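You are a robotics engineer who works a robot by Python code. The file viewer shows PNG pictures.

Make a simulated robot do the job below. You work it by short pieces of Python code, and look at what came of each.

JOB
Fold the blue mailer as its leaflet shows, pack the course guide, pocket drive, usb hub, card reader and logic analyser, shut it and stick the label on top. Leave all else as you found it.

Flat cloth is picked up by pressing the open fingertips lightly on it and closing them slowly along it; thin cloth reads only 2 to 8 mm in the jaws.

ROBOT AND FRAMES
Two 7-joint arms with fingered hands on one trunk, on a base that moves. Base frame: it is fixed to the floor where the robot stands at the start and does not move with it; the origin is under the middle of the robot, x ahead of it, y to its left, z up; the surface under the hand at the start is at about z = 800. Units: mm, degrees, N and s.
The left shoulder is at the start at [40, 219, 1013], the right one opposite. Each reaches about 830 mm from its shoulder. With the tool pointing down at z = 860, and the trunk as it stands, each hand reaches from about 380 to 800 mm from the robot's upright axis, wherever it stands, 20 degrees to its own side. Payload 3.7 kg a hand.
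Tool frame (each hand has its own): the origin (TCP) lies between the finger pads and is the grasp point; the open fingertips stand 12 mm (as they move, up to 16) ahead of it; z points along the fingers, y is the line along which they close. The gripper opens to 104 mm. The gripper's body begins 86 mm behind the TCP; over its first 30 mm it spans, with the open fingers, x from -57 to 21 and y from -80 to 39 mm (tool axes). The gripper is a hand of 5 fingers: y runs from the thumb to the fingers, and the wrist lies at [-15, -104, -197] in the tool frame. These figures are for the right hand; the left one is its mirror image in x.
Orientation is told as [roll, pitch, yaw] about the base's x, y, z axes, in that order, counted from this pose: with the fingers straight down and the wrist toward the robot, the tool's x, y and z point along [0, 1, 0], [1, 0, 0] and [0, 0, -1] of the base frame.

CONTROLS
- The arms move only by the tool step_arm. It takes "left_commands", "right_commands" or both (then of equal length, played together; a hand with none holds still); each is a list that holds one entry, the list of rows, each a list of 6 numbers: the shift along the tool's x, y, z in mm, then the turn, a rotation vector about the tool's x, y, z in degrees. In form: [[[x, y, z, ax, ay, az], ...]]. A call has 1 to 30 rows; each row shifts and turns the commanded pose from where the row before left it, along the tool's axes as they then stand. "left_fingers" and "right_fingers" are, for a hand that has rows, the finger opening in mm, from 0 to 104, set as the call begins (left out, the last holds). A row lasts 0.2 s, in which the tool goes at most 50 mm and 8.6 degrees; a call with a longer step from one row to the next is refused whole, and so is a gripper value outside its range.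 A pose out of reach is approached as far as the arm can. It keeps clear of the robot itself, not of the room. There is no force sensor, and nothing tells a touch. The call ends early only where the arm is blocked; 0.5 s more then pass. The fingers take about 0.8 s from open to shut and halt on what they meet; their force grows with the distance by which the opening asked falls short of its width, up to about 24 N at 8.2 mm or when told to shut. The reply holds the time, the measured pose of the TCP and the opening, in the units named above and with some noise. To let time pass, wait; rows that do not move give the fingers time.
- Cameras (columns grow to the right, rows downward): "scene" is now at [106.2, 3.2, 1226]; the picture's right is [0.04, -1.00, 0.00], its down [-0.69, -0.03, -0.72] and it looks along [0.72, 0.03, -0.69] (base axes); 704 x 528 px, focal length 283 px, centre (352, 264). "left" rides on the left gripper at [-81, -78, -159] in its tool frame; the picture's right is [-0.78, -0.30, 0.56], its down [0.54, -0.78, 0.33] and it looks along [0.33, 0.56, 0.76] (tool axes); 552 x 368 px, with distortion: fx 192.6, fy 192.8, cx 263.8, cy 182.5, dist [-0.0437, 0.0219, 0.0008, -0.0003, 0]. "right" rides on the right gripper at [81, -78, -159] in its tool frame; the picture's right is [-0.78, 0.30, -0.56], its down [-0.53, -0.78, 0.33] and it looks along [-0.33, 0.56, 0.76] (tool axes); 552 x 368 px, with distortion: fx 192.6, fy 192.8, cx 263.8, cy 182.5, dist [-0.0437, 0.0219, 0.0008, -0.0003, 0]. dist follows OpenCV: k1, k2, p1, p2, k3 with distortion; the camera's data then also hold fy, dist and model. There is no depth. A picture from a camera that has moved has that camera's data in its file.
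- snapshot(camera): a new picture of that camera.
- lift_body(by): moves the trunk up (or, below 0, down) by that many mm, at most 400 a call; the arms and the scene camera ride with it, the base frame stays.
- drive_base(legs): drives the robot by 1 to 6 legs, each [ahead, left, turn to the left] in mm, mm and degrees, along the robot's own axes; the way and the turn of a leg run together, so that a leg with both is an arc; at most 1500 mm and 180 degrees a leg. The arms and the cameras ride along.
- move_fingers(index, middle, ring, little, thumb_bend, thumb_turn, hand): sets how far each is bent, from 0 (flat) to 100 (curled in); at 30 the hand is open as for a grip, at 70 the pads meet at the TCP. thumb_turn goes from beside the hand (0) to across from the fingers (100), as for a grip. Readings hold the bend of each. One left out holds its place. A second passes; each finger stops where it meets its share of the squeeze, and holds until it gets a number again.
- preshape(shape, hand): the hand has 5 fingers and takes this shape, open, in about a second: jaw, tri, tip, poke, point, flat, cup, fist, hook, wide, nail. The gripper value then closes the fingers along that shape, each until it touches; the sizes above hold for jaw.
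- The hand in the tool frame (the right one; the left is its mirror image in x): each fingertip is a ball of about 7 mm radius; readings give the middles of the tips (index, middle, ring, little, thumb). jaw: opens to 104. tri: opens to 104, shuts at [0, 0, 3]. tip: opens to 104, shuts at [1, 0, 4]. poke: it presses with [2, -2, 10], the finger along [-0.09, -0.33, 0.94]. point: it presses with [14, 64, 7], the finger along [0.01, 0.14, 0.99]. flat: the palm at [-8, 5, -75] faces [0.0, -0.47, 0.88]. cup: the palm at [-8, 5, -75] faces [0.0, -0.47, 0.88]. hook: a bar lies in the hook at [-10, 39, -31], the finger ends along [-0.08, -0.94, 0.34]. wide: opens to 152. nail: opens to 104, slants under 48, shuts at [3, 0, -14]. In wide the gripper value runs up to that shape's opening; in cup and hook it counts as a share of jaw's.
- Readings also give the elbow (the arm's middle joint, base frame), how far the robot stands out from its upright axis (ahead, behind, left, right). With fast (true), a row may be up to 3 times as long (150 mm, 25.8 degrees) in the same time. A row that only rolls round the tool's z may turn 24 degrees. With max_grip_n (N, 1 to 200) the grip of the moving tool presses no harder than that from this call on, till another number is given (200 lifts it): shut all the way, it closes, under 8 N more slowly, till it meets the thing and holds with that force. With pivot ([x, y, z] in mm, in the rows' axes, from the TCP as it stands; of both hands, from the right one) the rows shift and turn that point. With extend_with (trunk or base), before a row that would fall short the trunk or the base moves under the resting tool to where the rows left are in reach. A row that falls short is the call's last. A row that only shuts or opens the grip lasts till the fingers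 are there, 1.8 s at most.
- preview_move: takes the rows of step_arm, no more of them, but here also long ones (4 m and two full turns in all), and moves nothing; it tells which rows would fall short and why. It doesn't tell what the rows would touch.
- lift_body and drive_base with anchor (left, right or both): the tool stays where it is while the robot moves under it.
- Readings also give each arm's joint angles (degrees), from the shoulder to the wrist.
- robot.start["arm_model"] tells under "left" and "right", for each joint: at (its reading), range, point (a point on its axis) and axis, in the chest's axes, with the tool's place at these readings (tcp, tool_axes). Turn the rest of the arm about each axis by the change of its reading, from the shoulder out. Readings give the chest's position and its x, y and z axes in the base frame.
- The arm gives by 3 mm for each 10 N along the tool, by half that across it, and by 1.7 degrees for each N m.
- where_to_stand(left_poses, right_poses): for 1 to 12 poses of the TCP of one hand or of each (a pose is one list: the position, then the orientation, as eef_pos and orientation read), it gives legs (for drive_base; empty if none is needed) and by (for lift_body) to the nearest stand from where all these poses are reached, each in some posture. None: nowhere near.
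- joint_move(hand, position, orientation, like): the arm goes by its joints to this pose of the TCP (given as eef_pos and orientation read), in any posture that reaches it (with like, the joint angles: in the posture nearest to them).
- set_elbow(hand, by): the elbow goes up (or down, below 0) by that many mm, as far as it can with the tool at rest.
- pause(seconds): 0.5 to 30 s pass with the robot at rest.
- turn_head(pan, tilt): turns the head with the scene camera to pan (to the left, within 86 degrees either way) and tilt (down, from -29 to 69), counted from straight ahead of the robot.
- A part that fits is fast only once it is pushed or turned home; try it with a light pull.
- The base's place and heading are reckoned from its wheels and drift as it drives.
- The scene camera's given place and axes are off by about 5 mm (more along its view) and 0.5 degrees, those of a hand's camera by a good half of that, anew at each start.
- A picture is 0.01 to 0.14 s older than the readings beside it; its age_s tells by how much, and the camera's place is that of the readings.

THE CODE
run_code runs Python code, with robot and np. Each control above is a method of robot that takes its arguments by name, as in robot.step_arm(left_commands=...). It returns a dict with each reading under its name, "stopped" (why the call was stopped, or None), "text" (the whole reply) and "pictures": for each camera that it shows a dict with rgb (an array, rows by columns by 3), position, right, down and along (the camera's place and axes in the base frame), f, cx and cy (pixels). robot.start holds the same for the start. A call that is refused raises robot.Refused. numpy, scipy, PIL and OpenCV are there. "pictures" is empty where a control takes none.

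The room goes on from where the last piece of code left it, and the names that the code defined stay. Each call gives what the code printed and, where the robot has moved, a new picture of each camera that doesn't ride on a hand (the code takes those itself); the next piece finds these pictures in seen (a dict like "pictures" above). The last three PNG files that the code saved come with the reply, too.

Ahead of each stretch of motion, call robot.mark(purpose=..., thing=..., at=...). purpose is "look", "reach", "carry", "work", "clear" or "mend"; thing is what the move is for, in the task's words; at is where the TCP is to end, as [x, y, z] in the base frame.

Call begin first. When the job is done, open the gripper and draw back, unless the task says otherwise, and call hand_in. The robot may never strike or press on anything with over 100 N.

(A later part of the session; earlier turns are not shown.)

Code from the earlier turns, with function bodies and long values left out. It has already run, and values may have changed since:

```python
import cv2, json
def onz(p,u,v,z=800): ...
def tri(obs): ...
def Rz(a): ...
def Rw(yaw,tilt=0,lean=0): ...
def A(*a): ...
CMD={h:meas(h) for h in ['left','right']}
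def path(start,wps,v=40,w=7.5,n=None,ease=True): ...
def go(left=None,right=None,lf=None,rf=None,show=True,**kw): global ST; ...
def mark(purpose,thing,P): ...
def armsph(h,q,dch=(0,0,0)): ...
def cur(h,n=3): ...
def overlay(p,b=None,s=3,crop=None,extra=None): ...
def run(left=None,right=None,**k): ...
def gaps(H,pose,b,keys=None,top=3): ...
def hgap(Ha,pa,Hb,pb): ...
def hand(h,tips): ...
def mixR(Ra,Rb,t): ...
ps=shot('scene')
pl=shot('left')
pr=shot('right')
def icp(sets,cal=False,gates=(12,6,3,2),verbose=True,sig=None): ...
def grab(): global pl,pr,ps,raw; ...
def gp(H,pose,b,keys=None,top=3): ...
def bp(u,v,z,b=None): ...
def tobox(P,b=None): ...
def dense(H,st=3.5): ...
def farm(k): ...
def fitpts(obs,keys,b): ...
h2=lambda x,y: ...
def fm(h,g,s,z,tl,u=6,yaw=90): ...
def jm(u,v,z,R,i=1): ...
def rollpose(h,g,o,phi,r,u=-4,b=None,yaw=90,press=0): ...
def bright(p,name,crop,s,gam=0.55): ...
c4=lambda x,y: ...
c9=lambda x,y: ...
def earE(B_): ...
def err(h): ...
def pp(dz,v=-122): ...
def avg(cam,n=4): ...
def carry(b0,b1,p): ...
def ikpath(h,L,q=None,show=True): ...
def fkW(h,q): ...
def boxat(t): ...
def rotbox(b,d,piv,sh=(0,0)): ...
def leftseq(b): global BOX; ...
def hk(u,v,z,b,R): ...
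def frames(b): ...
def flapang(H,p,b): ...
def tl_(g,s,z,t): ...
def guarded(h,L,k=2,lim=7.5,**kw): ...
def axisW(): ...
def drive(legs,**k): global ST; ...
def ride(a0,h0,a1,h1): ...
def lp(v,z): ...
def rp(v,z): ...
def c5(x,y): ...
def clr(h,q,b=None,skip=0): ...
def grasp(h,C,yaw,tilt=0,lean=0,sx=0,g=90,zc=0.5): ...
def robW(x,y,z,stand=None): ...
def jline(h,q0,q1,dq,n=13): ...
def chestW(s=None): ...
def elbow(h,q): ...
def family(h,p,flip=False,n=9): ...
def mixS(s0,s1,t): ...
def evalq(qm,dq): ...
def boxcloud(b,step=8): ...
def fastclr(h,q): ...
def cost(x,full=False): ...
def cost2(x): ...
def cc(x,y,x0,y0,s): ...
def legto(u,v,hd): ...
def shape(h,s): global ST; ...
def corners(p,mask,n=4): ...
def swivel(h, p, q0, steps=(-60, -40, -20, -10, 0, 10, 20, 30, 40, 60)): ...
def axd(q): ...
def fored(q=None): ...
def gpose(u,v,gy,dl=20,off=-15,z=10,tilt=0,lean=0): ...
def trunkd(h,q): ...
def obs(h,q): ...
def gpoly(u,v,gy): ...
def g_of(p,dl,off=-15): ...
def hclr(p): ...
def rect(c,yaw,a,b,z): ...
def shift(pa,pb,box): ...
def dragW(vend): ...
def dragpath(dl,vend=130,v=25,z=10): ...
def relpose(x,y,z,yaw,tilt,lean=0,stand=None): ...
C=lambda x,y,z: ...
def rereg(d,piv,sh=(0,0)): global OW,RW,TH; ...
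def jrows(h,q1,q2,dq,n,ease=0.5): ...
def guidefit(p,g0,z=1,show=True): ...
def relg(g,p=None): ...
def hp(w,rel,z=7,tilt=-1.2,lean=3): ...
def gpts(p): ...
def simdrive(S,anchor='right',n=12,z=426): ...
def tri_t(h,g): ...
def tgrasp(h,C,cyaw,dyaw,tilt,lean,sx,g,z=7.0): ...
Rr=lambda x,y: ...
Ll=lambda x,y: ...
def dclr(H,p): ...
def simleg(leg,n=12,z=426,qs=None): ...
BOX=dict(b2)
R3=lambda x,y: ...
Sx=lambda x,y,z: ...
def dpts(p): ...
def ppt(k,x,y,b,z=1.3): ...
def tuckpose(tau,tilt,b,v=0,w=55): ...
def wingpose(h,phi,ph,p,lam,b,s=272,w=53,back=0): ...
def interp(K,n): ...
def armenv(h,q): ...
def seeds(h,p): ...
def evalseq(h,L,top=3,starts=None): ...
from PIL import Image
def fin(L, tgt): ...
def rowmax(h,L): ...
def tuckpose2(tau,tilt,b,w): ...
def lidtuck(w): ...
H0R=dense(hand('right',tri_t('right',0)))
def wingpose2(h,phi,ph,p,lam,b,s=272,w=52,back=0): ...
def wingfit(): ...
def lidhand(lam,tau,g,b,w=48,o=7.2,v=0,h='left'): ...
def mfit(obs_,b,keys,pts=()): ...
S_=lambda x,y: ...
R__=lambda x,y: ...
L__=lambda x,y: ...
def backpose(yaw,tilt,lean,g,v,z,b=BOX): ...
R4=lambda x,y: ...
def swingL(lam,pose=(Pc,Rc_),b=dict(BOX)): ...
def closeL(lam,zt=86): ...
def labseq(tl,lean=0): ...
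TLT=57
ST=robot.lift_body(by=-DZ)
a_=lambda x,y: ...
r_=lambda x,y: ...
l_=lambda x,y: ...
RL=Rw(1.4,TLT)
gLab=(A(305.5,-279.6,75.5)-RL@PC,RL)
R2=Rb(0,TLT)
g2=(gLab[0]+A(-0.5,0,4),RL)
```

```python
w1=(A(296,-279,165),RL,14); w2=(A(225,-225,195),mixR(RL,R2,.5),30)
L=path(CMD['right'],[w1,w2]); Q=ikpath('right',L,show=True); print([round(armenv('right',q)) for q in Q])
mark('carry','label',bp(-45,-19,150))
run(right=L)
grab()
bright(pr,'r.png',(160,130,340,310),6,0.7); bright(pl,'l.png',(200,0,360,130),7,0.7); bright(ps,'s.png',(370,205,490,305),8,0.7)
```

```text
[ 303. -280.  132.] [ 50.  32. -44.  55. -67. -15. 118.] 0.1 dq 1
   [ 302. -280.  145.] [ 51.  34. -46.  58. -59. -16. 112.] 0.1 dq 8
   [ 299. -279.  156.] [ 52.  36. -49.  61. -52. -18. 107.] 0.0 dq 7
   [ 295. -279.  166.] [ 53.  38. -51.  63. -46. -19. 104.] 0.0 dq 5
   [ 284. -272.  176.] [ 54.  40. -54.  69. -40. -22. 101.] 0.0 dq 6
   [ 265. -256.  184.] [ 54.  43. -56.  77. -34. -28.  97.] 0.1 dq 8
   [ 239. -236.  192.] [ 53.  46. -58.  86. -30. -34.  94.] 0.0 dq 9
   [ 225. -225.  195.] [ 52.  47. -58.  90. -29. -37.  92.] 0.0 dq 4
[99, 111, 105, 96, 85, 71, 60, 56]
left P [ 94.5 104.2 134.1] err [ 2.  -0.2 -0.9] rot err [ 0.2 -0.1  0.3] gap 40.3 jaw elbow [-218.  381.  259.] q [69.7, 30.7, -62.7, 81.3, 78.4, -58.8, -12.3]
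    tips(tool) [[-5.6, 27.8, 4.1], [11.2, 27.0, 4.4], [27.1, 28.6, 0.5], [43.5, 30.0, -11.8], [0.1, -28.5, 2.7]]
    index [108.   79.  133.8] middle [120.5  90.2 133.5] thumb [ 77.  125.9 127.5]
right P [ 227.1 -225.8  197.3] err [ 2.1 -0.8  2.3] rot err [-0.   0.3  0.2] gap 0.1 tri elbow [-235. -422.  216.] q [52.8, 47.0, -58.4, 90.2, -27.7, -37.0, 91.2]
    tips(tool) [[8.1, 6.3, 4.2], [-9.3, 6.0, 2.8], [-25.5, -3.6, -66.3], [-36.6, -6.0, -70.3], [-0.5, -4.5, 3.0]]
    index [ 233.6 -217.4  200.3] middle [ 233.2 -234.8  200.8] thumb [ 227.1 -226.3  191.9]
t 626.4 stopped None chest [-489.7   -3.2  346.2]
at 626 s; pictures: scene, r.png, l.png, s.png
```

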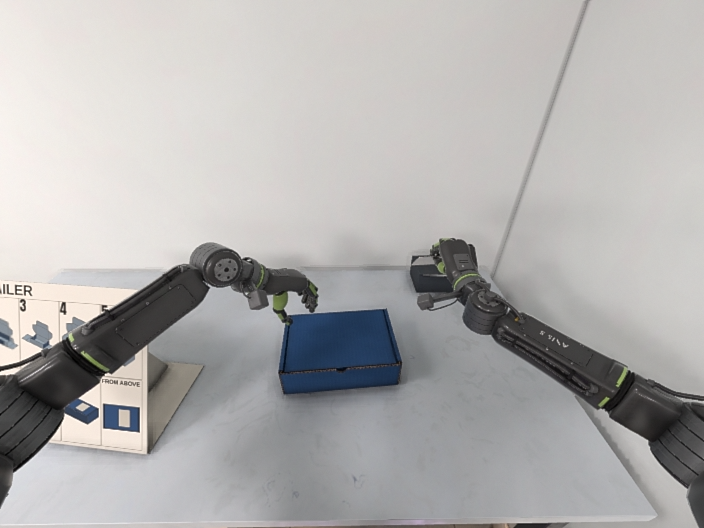

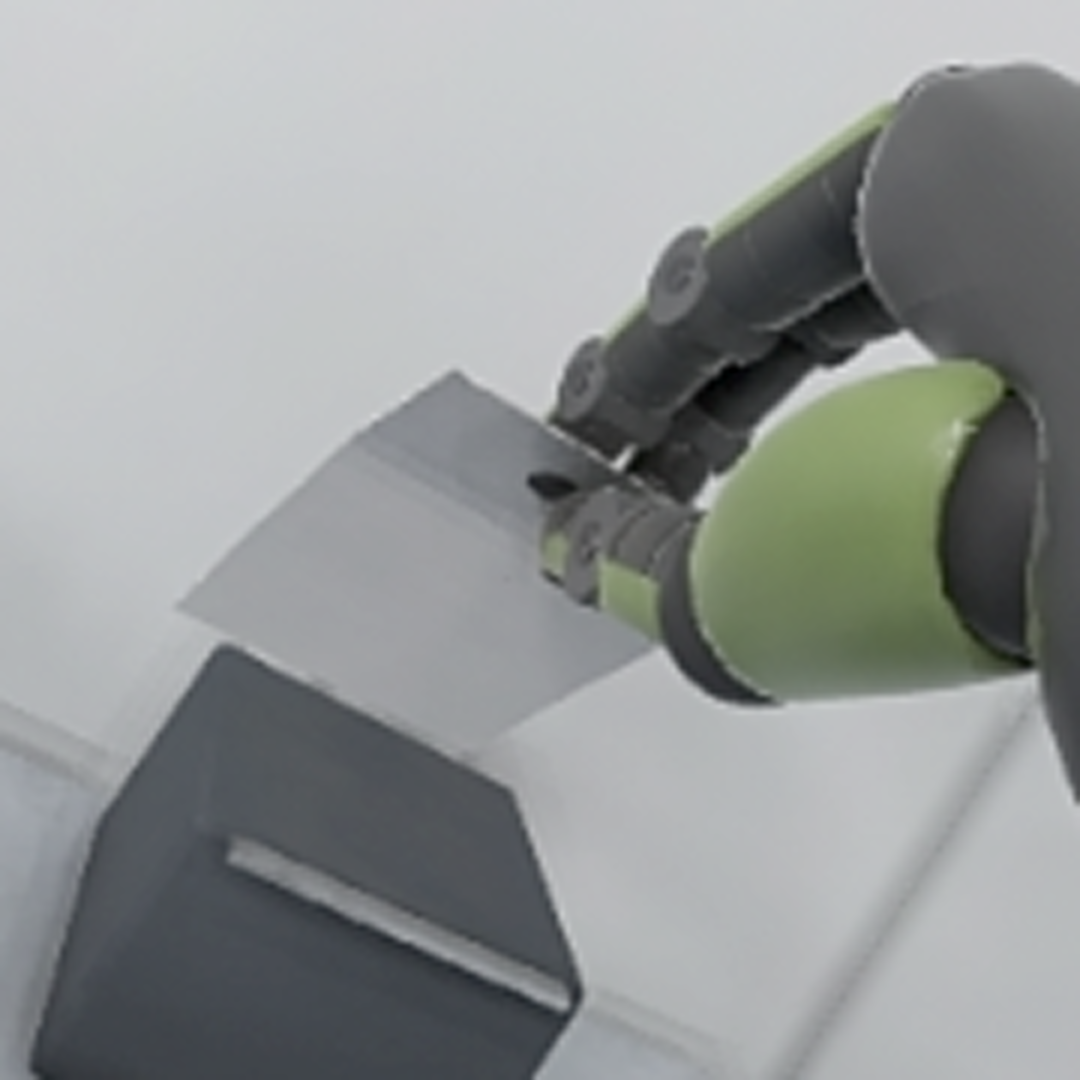

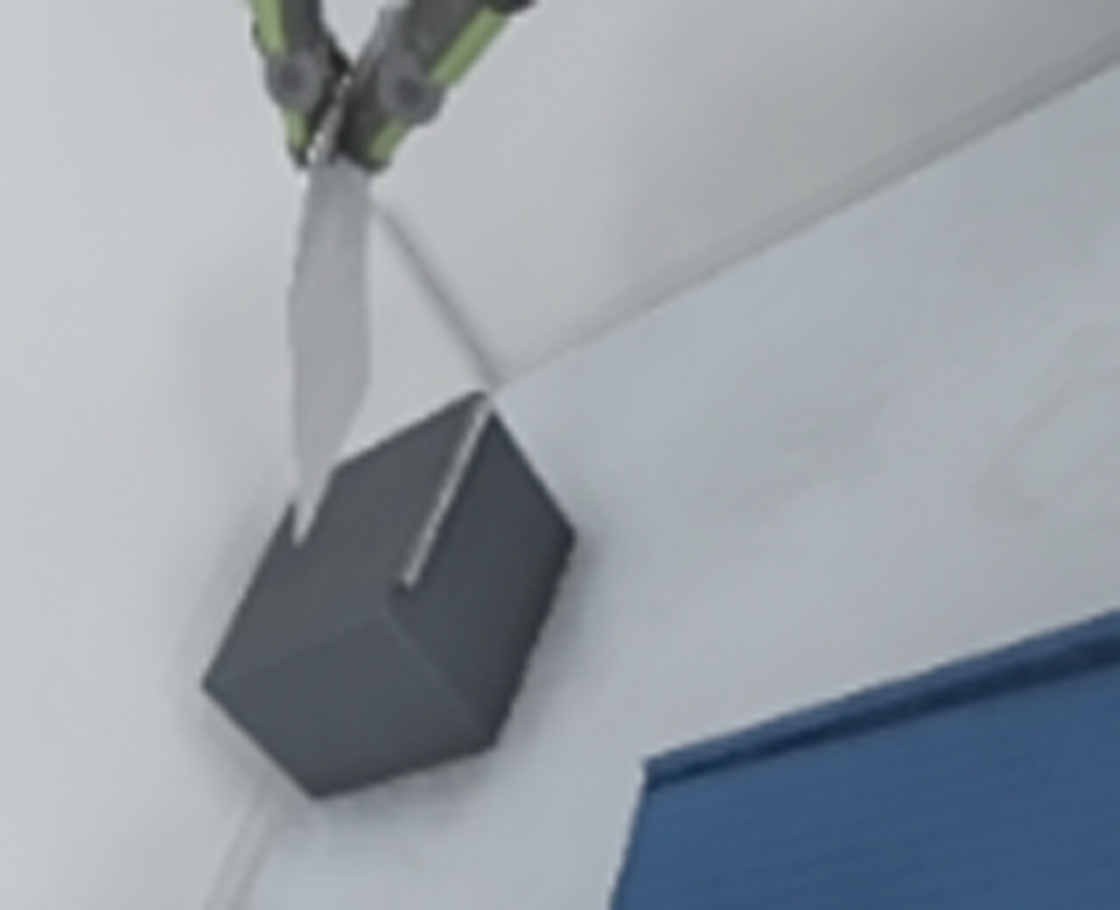

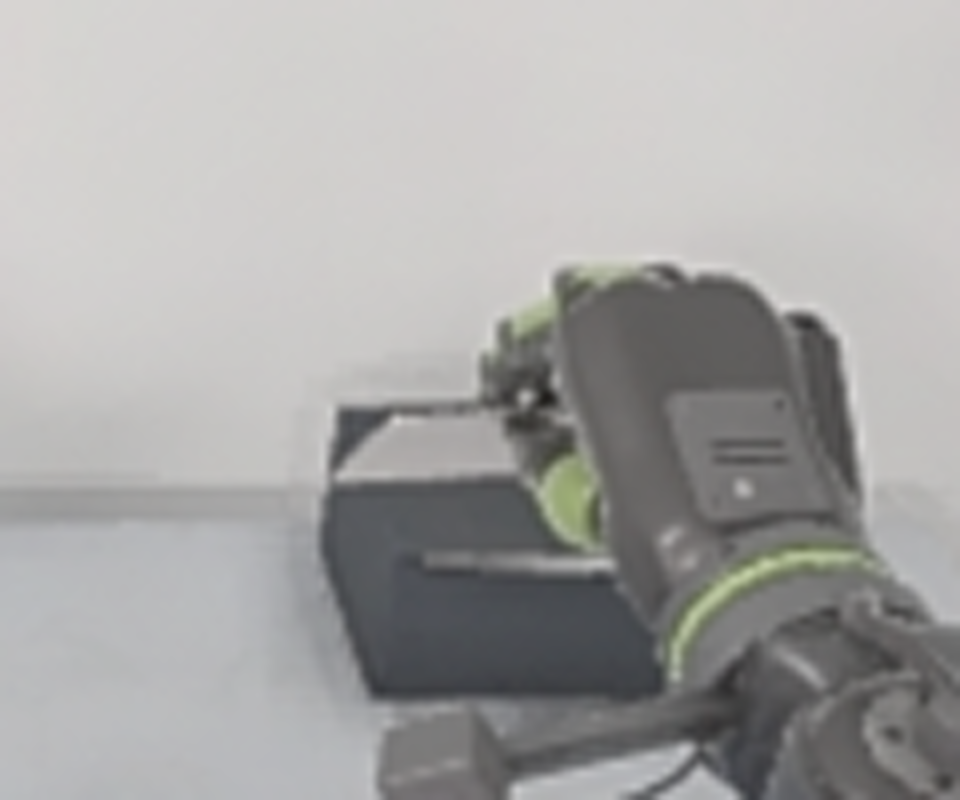

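```python
r_=lambda x,y:(pr,*cc(x,y,160,130,6)); l_=lambda x,y:(pl,*cc(x,y,200,0,7)); s_=lambda x,y:(ps,*cc(x,y,370,205,8))
Pm,Rm=cur('right'); LT_={}
for n_,o in dict(farL=[r_(175,607),l_(298,546),s_(330,483)],farR=[r_(468,757),l_(368,383)],nearL=[r_(457,370),l_(312,160)],bendL=[r_(355,435),l_(290,295)]).items():
    X,e=tri(o); LT_[n_]=Rm.T@(X-Pm); print(n_,np.round(X,1),np.round(e,1),'rel',np.round(X-Pm,1),'tool',np.round(LT_[n_],1))
print(np.linalg.norm(LT_['farL']-LT_['farR']),np.linalg.norm(LT_['farL']-LT_['bendL']),np.linalg.norm(LT_['nearL']-LT_['bendL']))
b2=icp([(raw[:2],BOX,['u','v','yaw'])],gates=(4,3,2))
Image.fromarray(overlay(ps,b2,6,(260,290,420,410))).save('o.png'); Image.fromarray(overlay(pl,b2,3,(200,40,480,340))).save('l.png')
```

```text
farL [ 298.3 -183.7  124.9] [0.9 0.5 0.5] rel [ 71.7  42.3 -72.2] tool [ 38.7 -20.2 101.2]
farR [ 302.7 -259.3  125.1] [0.3 0.3] rel [ 76.1 -33.4 -72. ] tool [-37.1 -19.6 101.7]
nearL [ 217.6 -189.5  203.3] [1.6 1.6] rel [-8.9 36.4  6.2] tool [36.8  1.3 -9.4]
bendL [ 244.6 -186.7  183.4] [1.3 1.3] rel [ 18.   39.2 -13.7] tool [38.2 -0.6 24.1]
75.80125667900148 79.4575676144882 33.6043893074755
u 82.1(0.3) v 20.5(0.2) yaw 4.4(0.2)
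  n,px [(224, 0.3), (287, 0.12)]
at 626 s; pictures: o.png, l.png
```

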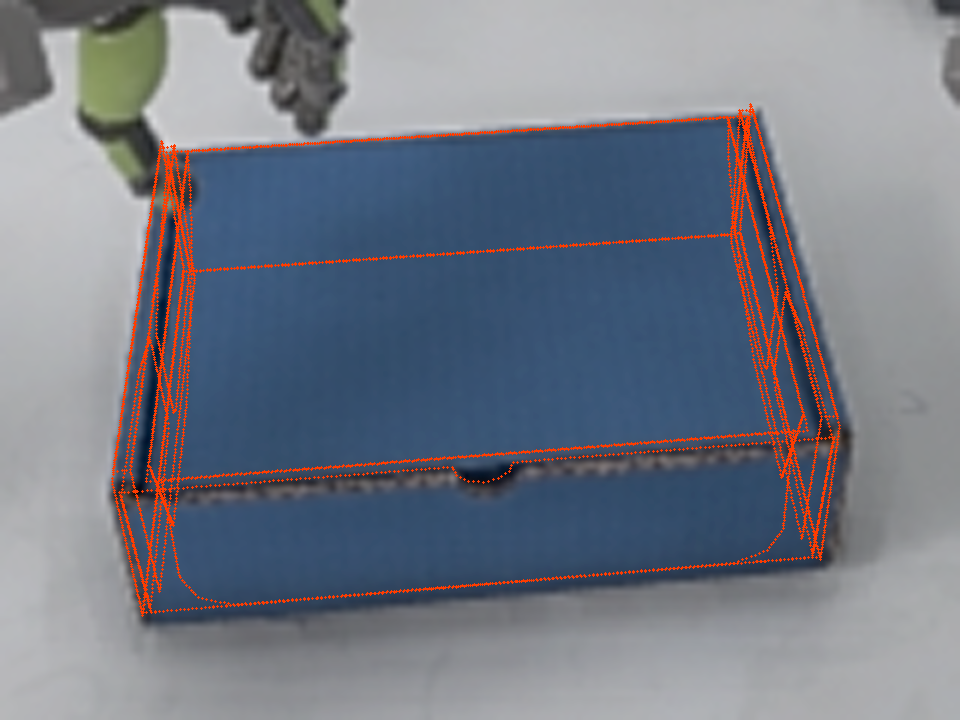

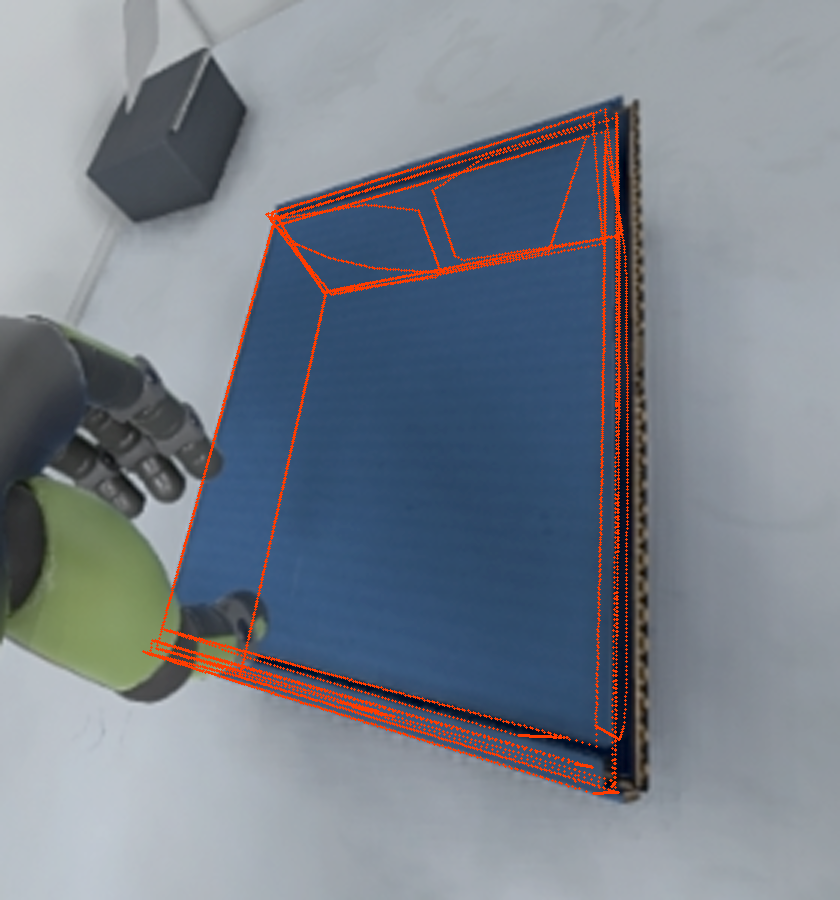

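```python
bright(ps,'s.png',(270,300,410,400),7,0.55); bright(pl,'l.png',(260,60,430,320),4,0.5); bright(ps,'f.png',(55,380,155,450),10,1.0)
```

```text
at 626 s; pictures: s.png, l.png, f.png
```

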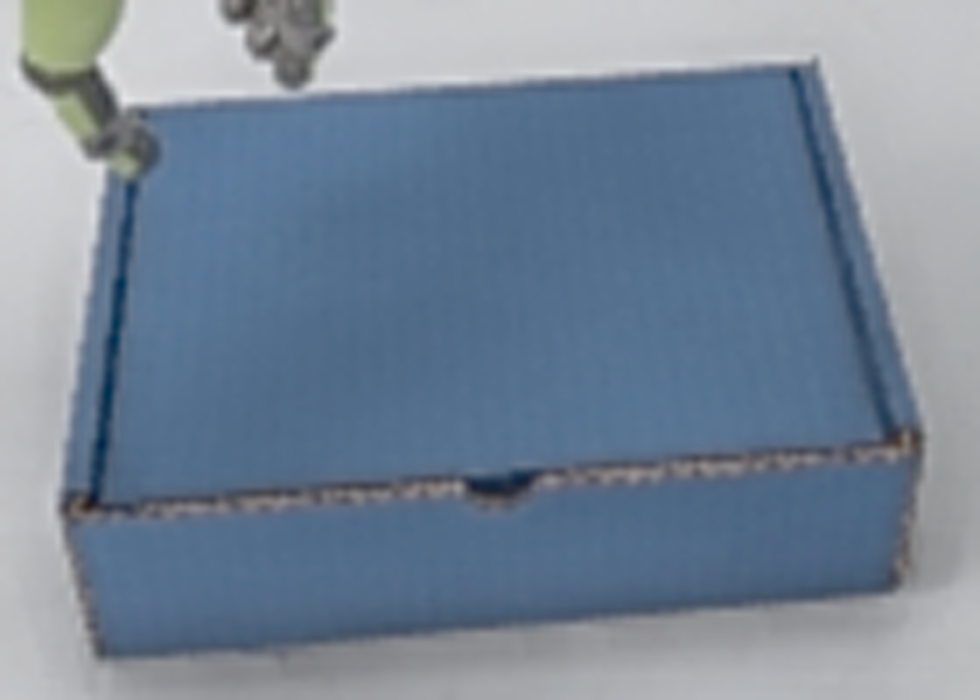

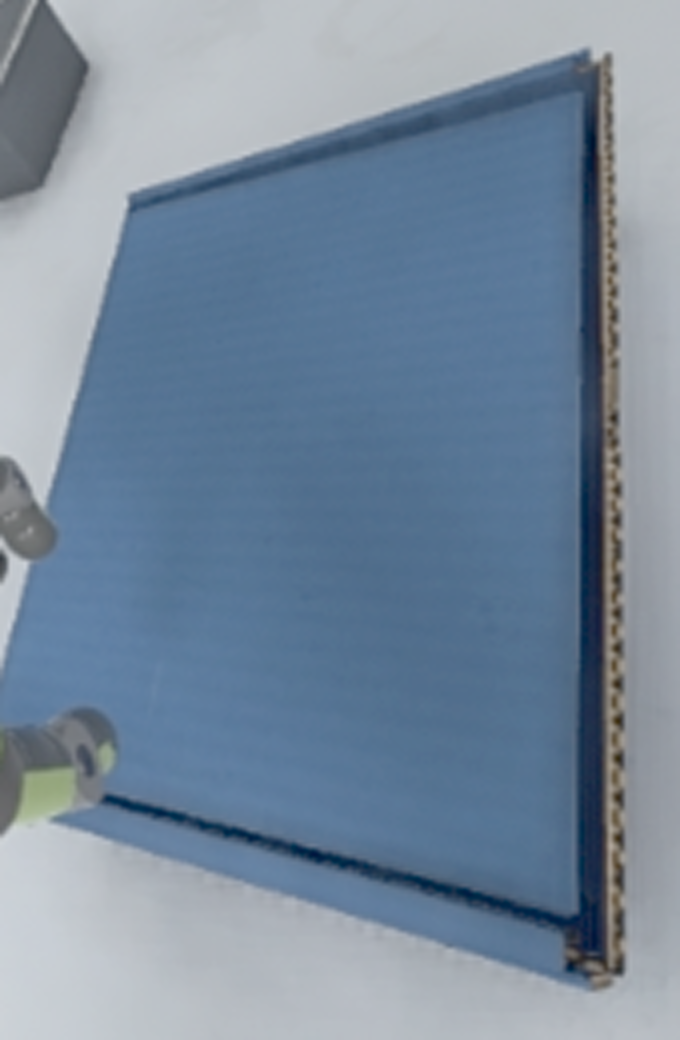

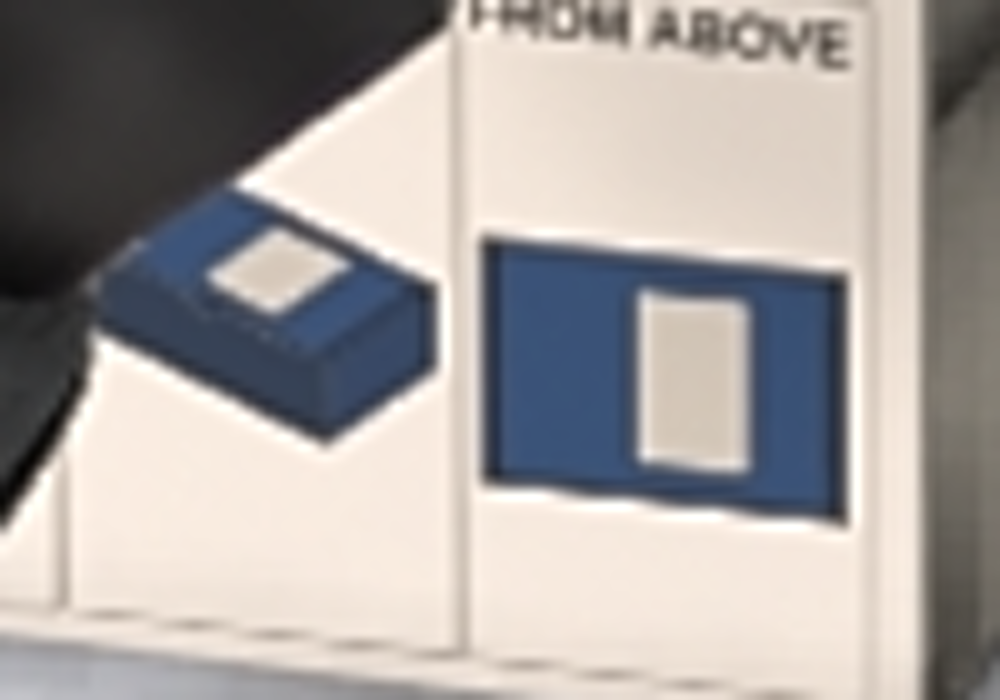

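```python
s_=lambda x,y:(ps,*cc(x,y,270,300,7)); l_=lambda x,y:(pl,*cc(x,y,260,60,4))
LC={}
for n_,o in dict(BR=[s_(790,68),l_(129,211)],FR=[s_(884,440),l_(580,93)],FL=[s_(101,503),l_(577,918)]).items():
    X,e=tri(o); LC[n_]=X; print(n_,np.round(X,1),np.round(e,1),np.round(tobox(X),1),np.round(onz(o[1][0],o[1][1],o[1][2],78.5),1))
ex=(LC['BR']-LC['FR']); ey=LC['FL']-LC['FR']; print(np.linalg.norm(ex),np.linalg.norm(ey),np.degrees(np.arctan2(ex[1],ex[0])),np.degrees(np.arctan2(-ey[0],ey[1])))
CEN=(LC['BR']+LC['FL'])/2; print('centre',CEN,tobox(CEN))
Hm=cv2.getPerspectiveTransform(np.float32([[480,237],[848,276],[850,524],[481,482]]),np.float32([[83,127],[83,-127],[-83,-127],[-83,127]]))
q_=cv2.perspectiveTransform(np.float32([[[637,290],[751,301],[752,474],[638,461]]]),Hm)[0]; print(np.round(q_,1),q_.mean(0))
```

```text
BR [164.  -90.8  79.1] [0. 0.] [  77.5 -114.8   79.1] [164.6 -91.5  78.5]
FR [   5.9 -102.6   74. ] [0.9 0.9] [ -80.9 -115.5   74. ] [  4.5 -96.5  78.5]
FL [-13.3 126.9  76.2] [0.1 0.1] [-84.  114.9  76.2] [-13.5 126.9  78.5]
158.57025346937556 230.3638109396849 4.271741764979263 4.795041596365856
centre [75.33 18.06 77.66] [-3.23  0.02 77.66]
[[ 58.4  18.1]
 [ 59.2 -60.5]
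 [-57.  -60.3]
 [-56.8  18. ]] [  0.97 -21.17]
at 626 s; pictures: none, as the robot has not moved
```

```python
YW=4.5; RB=Rz(YW)
def lp_(du,dv,z): p=CEN+RB@A(du,dv,0); p[2]=z; return p
LCEN=lp_(1,-20,77.5); FAR=lp_(58,-20,78.8)
farT=(LT_['farL']+LT_['farR'])/2; PCt=A(0.5,1,3.3)
R2=Rw(YW,TLT)
pre2=(FAR+A(0,0,13)-R2@farT,R2); print(pre2[0])
L=path(CMD['right'],[(A(130,-105,192),R2,36),pre2+(22,)]); Q=ikpath('right',L,show=False)
HLw=dense(hand('left',np.array(ST['left_fingertips']))); qL=np.array(ST['left_joint angles']); cl,rl=armsph('left',qL)
for p,q in zip(L,Q):
    cs,rs=armsph('right',q); print(np.round(p[0]),np.round(q),round(armenv('right',q)),hgap(HLw,CMD['left'],H0R,p),round((np.linalg.norm(cs[:,None]-cl[None],axis=2)-rs[:,None]-rl).min()),round((p[0]+p[1]@farT)[2]))
mark('carry','label',pre2[0])
run(right=L)
grab()
bright(pr,'r.png',(160,130,340,310),6,0.7); bright(pl,'l.png',(240,60,460,280),5,0.7); bright(ps,'s.png',(270,280,420,400),7,0.7)
```

```text
[ 60.79  -3.98 163.7 ]
[ 212. -209.  195.] [ 51.  47. -59.  94. -29. -41.  91.] 56 (195, 'index1', 'cam') 186 123
[ 187. -178.  195.] [ 50.  46. -60. 100. -28. -47.  88.] 60 (180, 'index1', 'cam') 172 123
[ 164. -149.  194.] [ 49.  44. -61. 105. -29. -53.  86.] 67 (170, 'palm', 'cam') 162 122
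[ 143. -123.  193.] [ 48.  42. -62. 109. -30. -57.  84.] 77 (153, 'cam', 'cam') 144 121
[ 126. -100.  192.] [ 48.  39. -63. 112. -31. -61.  83.] 88 (136, 'cam', 'cam') 125 120
[111. -79. 189.] [ 47.  37. -64. 113. -32. -65.  81.] 101 (123, 'cam', 'cam') 110 117
[ 97. -59. 185.] [ 46.  34. -66. 114. -34. -69.  80.] 109 (104, 'index1', 'index3') 99 113
[ 84. -41. 180.] [ 45.  31. -67. 115. -36. -72.  79.] 100 (87, 'index1', 'index3') 91 108
[ 73. -24. 174.] [ 44.  28. -69. 115. -38. -74.  79.] 92 (74, 'index1', 'index3') 74 102
[ 64. -10. 167.] [ 43.  26. -70. 114. -41. -75.  78.] 85 (65, 'index1', 'index3') 60 95
[ 61.  -4. 164.] [ 43.  25. -70. 114. -41. -76.  78.] 81 (62, 'index1', 'index3') 54 92
left P [ 94.3 104.8 134.4] err [ 1.8  0.3 -0.6] rot err [ 0.1 -0.2  0.3] gap 40.3 jaw elbow [-212.  386.  258.] q [69.8, 30.6, -62.7, 81.3, 78.4, -58.8, -12.3]
    tips(tool) [[-5.6, 27.8, 4.1], [11.2, 27.0, 4.4], [27.1, 28.6, 0.5], [43.5, 30.0, -11.8], [0.1, -28.5, 2.7]]
    index [107.8  79.5 134.2] middle [120.3  90.7 133.8] thumb [ 76.8 126.4 127.8]
right P [ 61.8  -3.1 161.9] err [ 1.   0.9 -1.8] rot err [-0.1  0.5 -0.1] gap 0.1 tri elbow [-225. -318.  136.] q [43.4, 24.6, -70.1, 113.3, -40.8, -75.9, 78.0]
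    tips(tool) [[8.1, 6.3, 4.2], [-9.3, 6.0, 2.8], [-25.5, -3.6, -66.3], [-36.6, -6.0, -70.3], [-0.5, -4.5, 3.0]]
    index [ 68.2   5.5 164.8] middle [ 68.2 -11.9 165.4] thumb [ 61.9  -3.6 156.5]
t 629.6 stopped None chest [-491.1   -2.5  345.9]
at 630 s; pictures: scene, r.png, l.png, s.png
```

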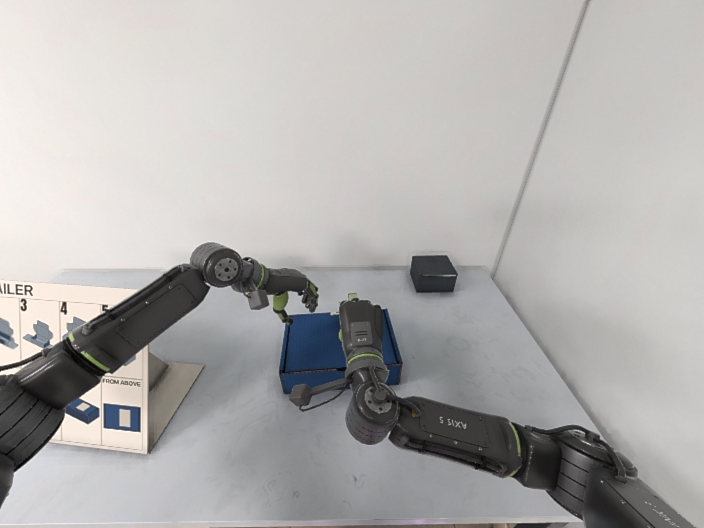

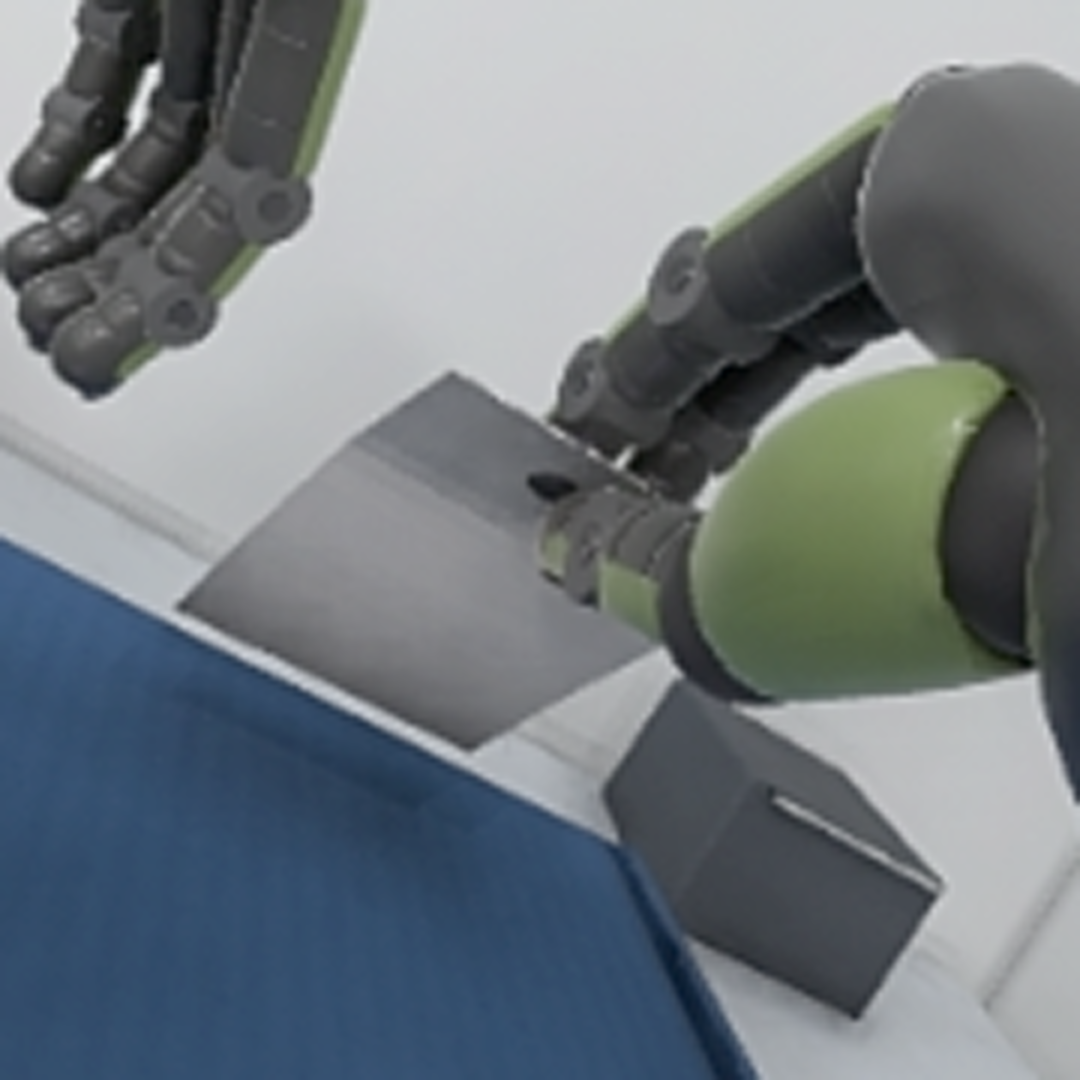

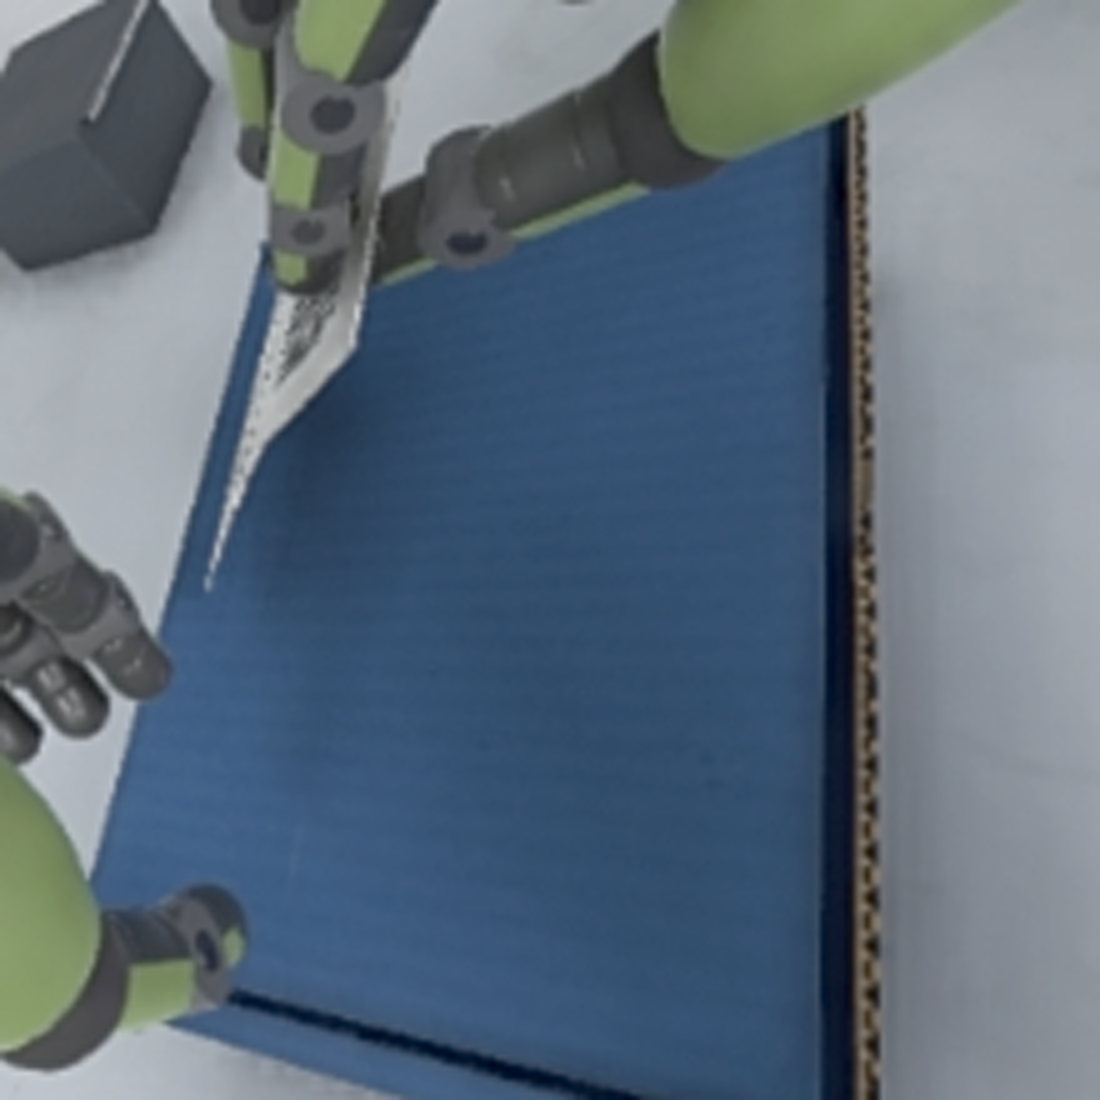

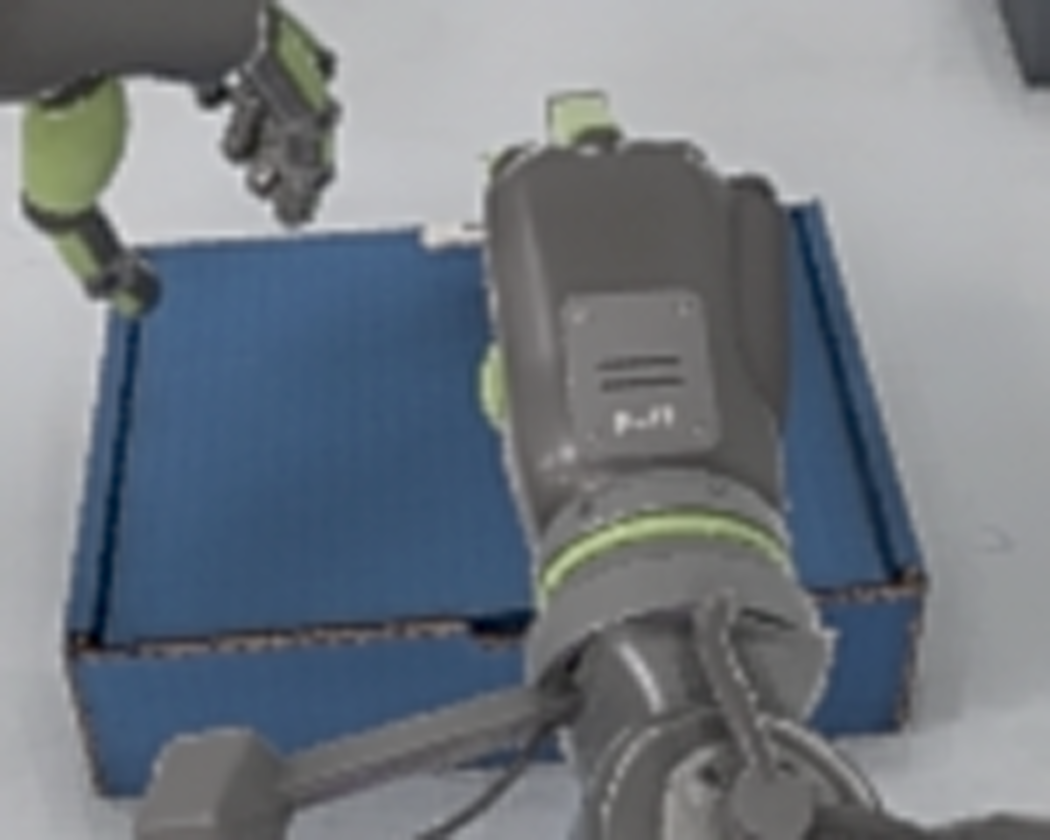

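```python
r_=lambda x,y:(pr,*cc(x,y,160,130,6)); l_=lambda x,y:(pl,*cc(x,y,240,60,5)); s_=lambda x,y:(ps,*cc(x,y,270,280,7))
def tolid(X): d=RB.T@(X-CEN); d[2]=X[2]; return d
for n_,o in dict(farL=[r_(176,606),l_(208,592),s_(420,228)],nearL=[r_(453,370),l_(357,345)],bendL=[r_(352,440),l_(268,443)]).items():
    X,e=tri(o); print(n_,np.round(tolid(X),1),np.round(e,1))
Pm,Rm=cur('right'); print('model',[np.round(tolid(Pm+Rm@LT_[k]),1) for k in ('farL','farR','nearL')])
print('lid BR corner by right cam',np.round(tolid(onz(*r_(612,848),79)),1))
# laying arc
Fp=FAR.copy(); v0=R2@(PCt-farT); rad=np.linalg.norm(v0); a0=np.degrees(np.arcsin(v0[2]/rad)); print(rad,a0)
def layp(h,tl,r):
    R=Rw(YW,tl); P=Fp+RB@A(-np.sqrt(r*r-h*h),0,h); return (P-R@PCt,R)
HRn=dense(hand('right',np.array(ST['right_fingertips'])))
BOX.update(u=78.5,v=18.3,yaw=4.4,B=94,lid=87)
for h,tl in ((30,57),(24,57),(21,55),(19,52),(17,48)):
    p=layp(h,tl,100.3); print(h,tl,np.round(tolid(p[0]),1),gp(HRn,p,BOX,top=2),gaps(HRn,p,BOX,keys=['base'],top=1))
```

```text
farL [59.5 18.9 93.2] [1.8 3.3 4.9]
nearL [-24.5  17.9 170.6] [0.1 0.1]
bendL [  4.3  18.3 149.7] [0.1 0.1]
model [array([59.2, 18.5, 90.5]), array([ 59.7, -57.3,  91. ]), array([-21.5,  17.1, 169.1])]
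lid BR corner by right cam [  78.4 -115.5   79. ]
100.30794130230467 45.01236510873881
30 57 [-41.  -20.5 109.8] [(13.9, 'lid', 'thumb2', (306, -19, -24)), (17.3, 'F', 'thumb2', (-185, -19, 15))] [(83.8, 'table', 'wrist')]
24 57 [-42.7 -20.5 103.8] [(7.9, 'lid', 'thumb2', (307, -19, -18)), (11.2, 'F', 'thumb2', (-179, -19, 13))] [(77.8, 'table', 'wrist')]
21 55 [-43.4 -20.5 100.9] [(6.0, 'lid', 'thumb2', (308, -19, -16)), (9.1, 'tuck', 'thumb2', (300, -19, 9))] [(81.2, 'base', 'thumb2', (-72, -19, 94))]
19 52 [-43.7 -20.5  99. ] [(5.5, 'lid', 'thumb2', (309, -19, -16)), (8.3, 'tuck', 'thumb2', (302, -19, 11))] [(80.7, 'base', 'thumb2', (-73, -19, 94))]
17 48 [-44.  -20.5  97.3] [(5.6, 'lid', 'thumb2', (310, -19, -16)), (8.0, 'tuck', 'thumb2', (302, -19, 10))] [(80.8, 'base', 'thumb2', (-74, -19, 94))]
at 630 s; pictures: none, as the robot has not moved
```

```python
Fp=FAR+RB@A(-1,-0.5,0)
hs=[77,71,65,57,48,39,31,25,22]; L=[]
for h in hs:
    if h>71: p=layp(71,57,100.3); L.append((p[0]+A(0,0,h-71),p[1]))
    else: t=(71-h)/49; L.append(layp(h,57-3*t,100.3-1.2*t))
print(rowmax('right',L))
mark('carry','label',L[-1][0])
run(right=L)
grab()
bright(pr,'r.png',(160,130,340,310),6,0.7); bright(pl,'l.png',(240,80,460,300),5,0.7); bright(ps,'s.png',(270,280,420,400),7,0.7)
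```

```text
(np.float64(10.4), np.float64(0.6))
left P [ 94.3 104.9 134.6] err [ 1.8  0.4 -0.4] rot err [ 0.1 -0.2  0.3] gap 40.3 jaw elbow [-212.  386.  258.] q [69.9, 30.6, -62.6, 81.3, 78.5, -58.9, -12.3]
    tips(tool) [[-5.6, 27.8, 4.1], [11.2, 27.0, 4.4], [27.1, 28.6, 0.5], [43.5, 30.0, -11.8], [0.1, -28.5, 2.7]]
    index [107.8  79.6 134.4] middle [120.3  90.8 134. ] thumb [ 76.8 126.5 128. ]
right P [ 35.2  -5.8 101.4] err [ 1.   0.4 -0.5] rot err [-0.1 -0.  -0.1] gap 0.1 tri elbow [-244. -326.  114.] q [37.8, 25.9, -74.7, 112.1, -46.5, -76.6, 83.8]
    tips(tool) [[8.1, 6.3, 4.2], [-9.3, 6.0, 2.8], [-25.5, -3.6, -66.3], [-36.6, -6.0, -70.3], [-0.5, -4.5, 3.0]]
    index [ 41.7   2.8 104. ] middle [ 41.7 -14.6 104.6] thumb [35.  -6.3 96. ]
t 631.7 stopped None chest [-490.7   -1.5  345.6]
at 632 s; pictures: scene, r.png, l.png, s.png
```

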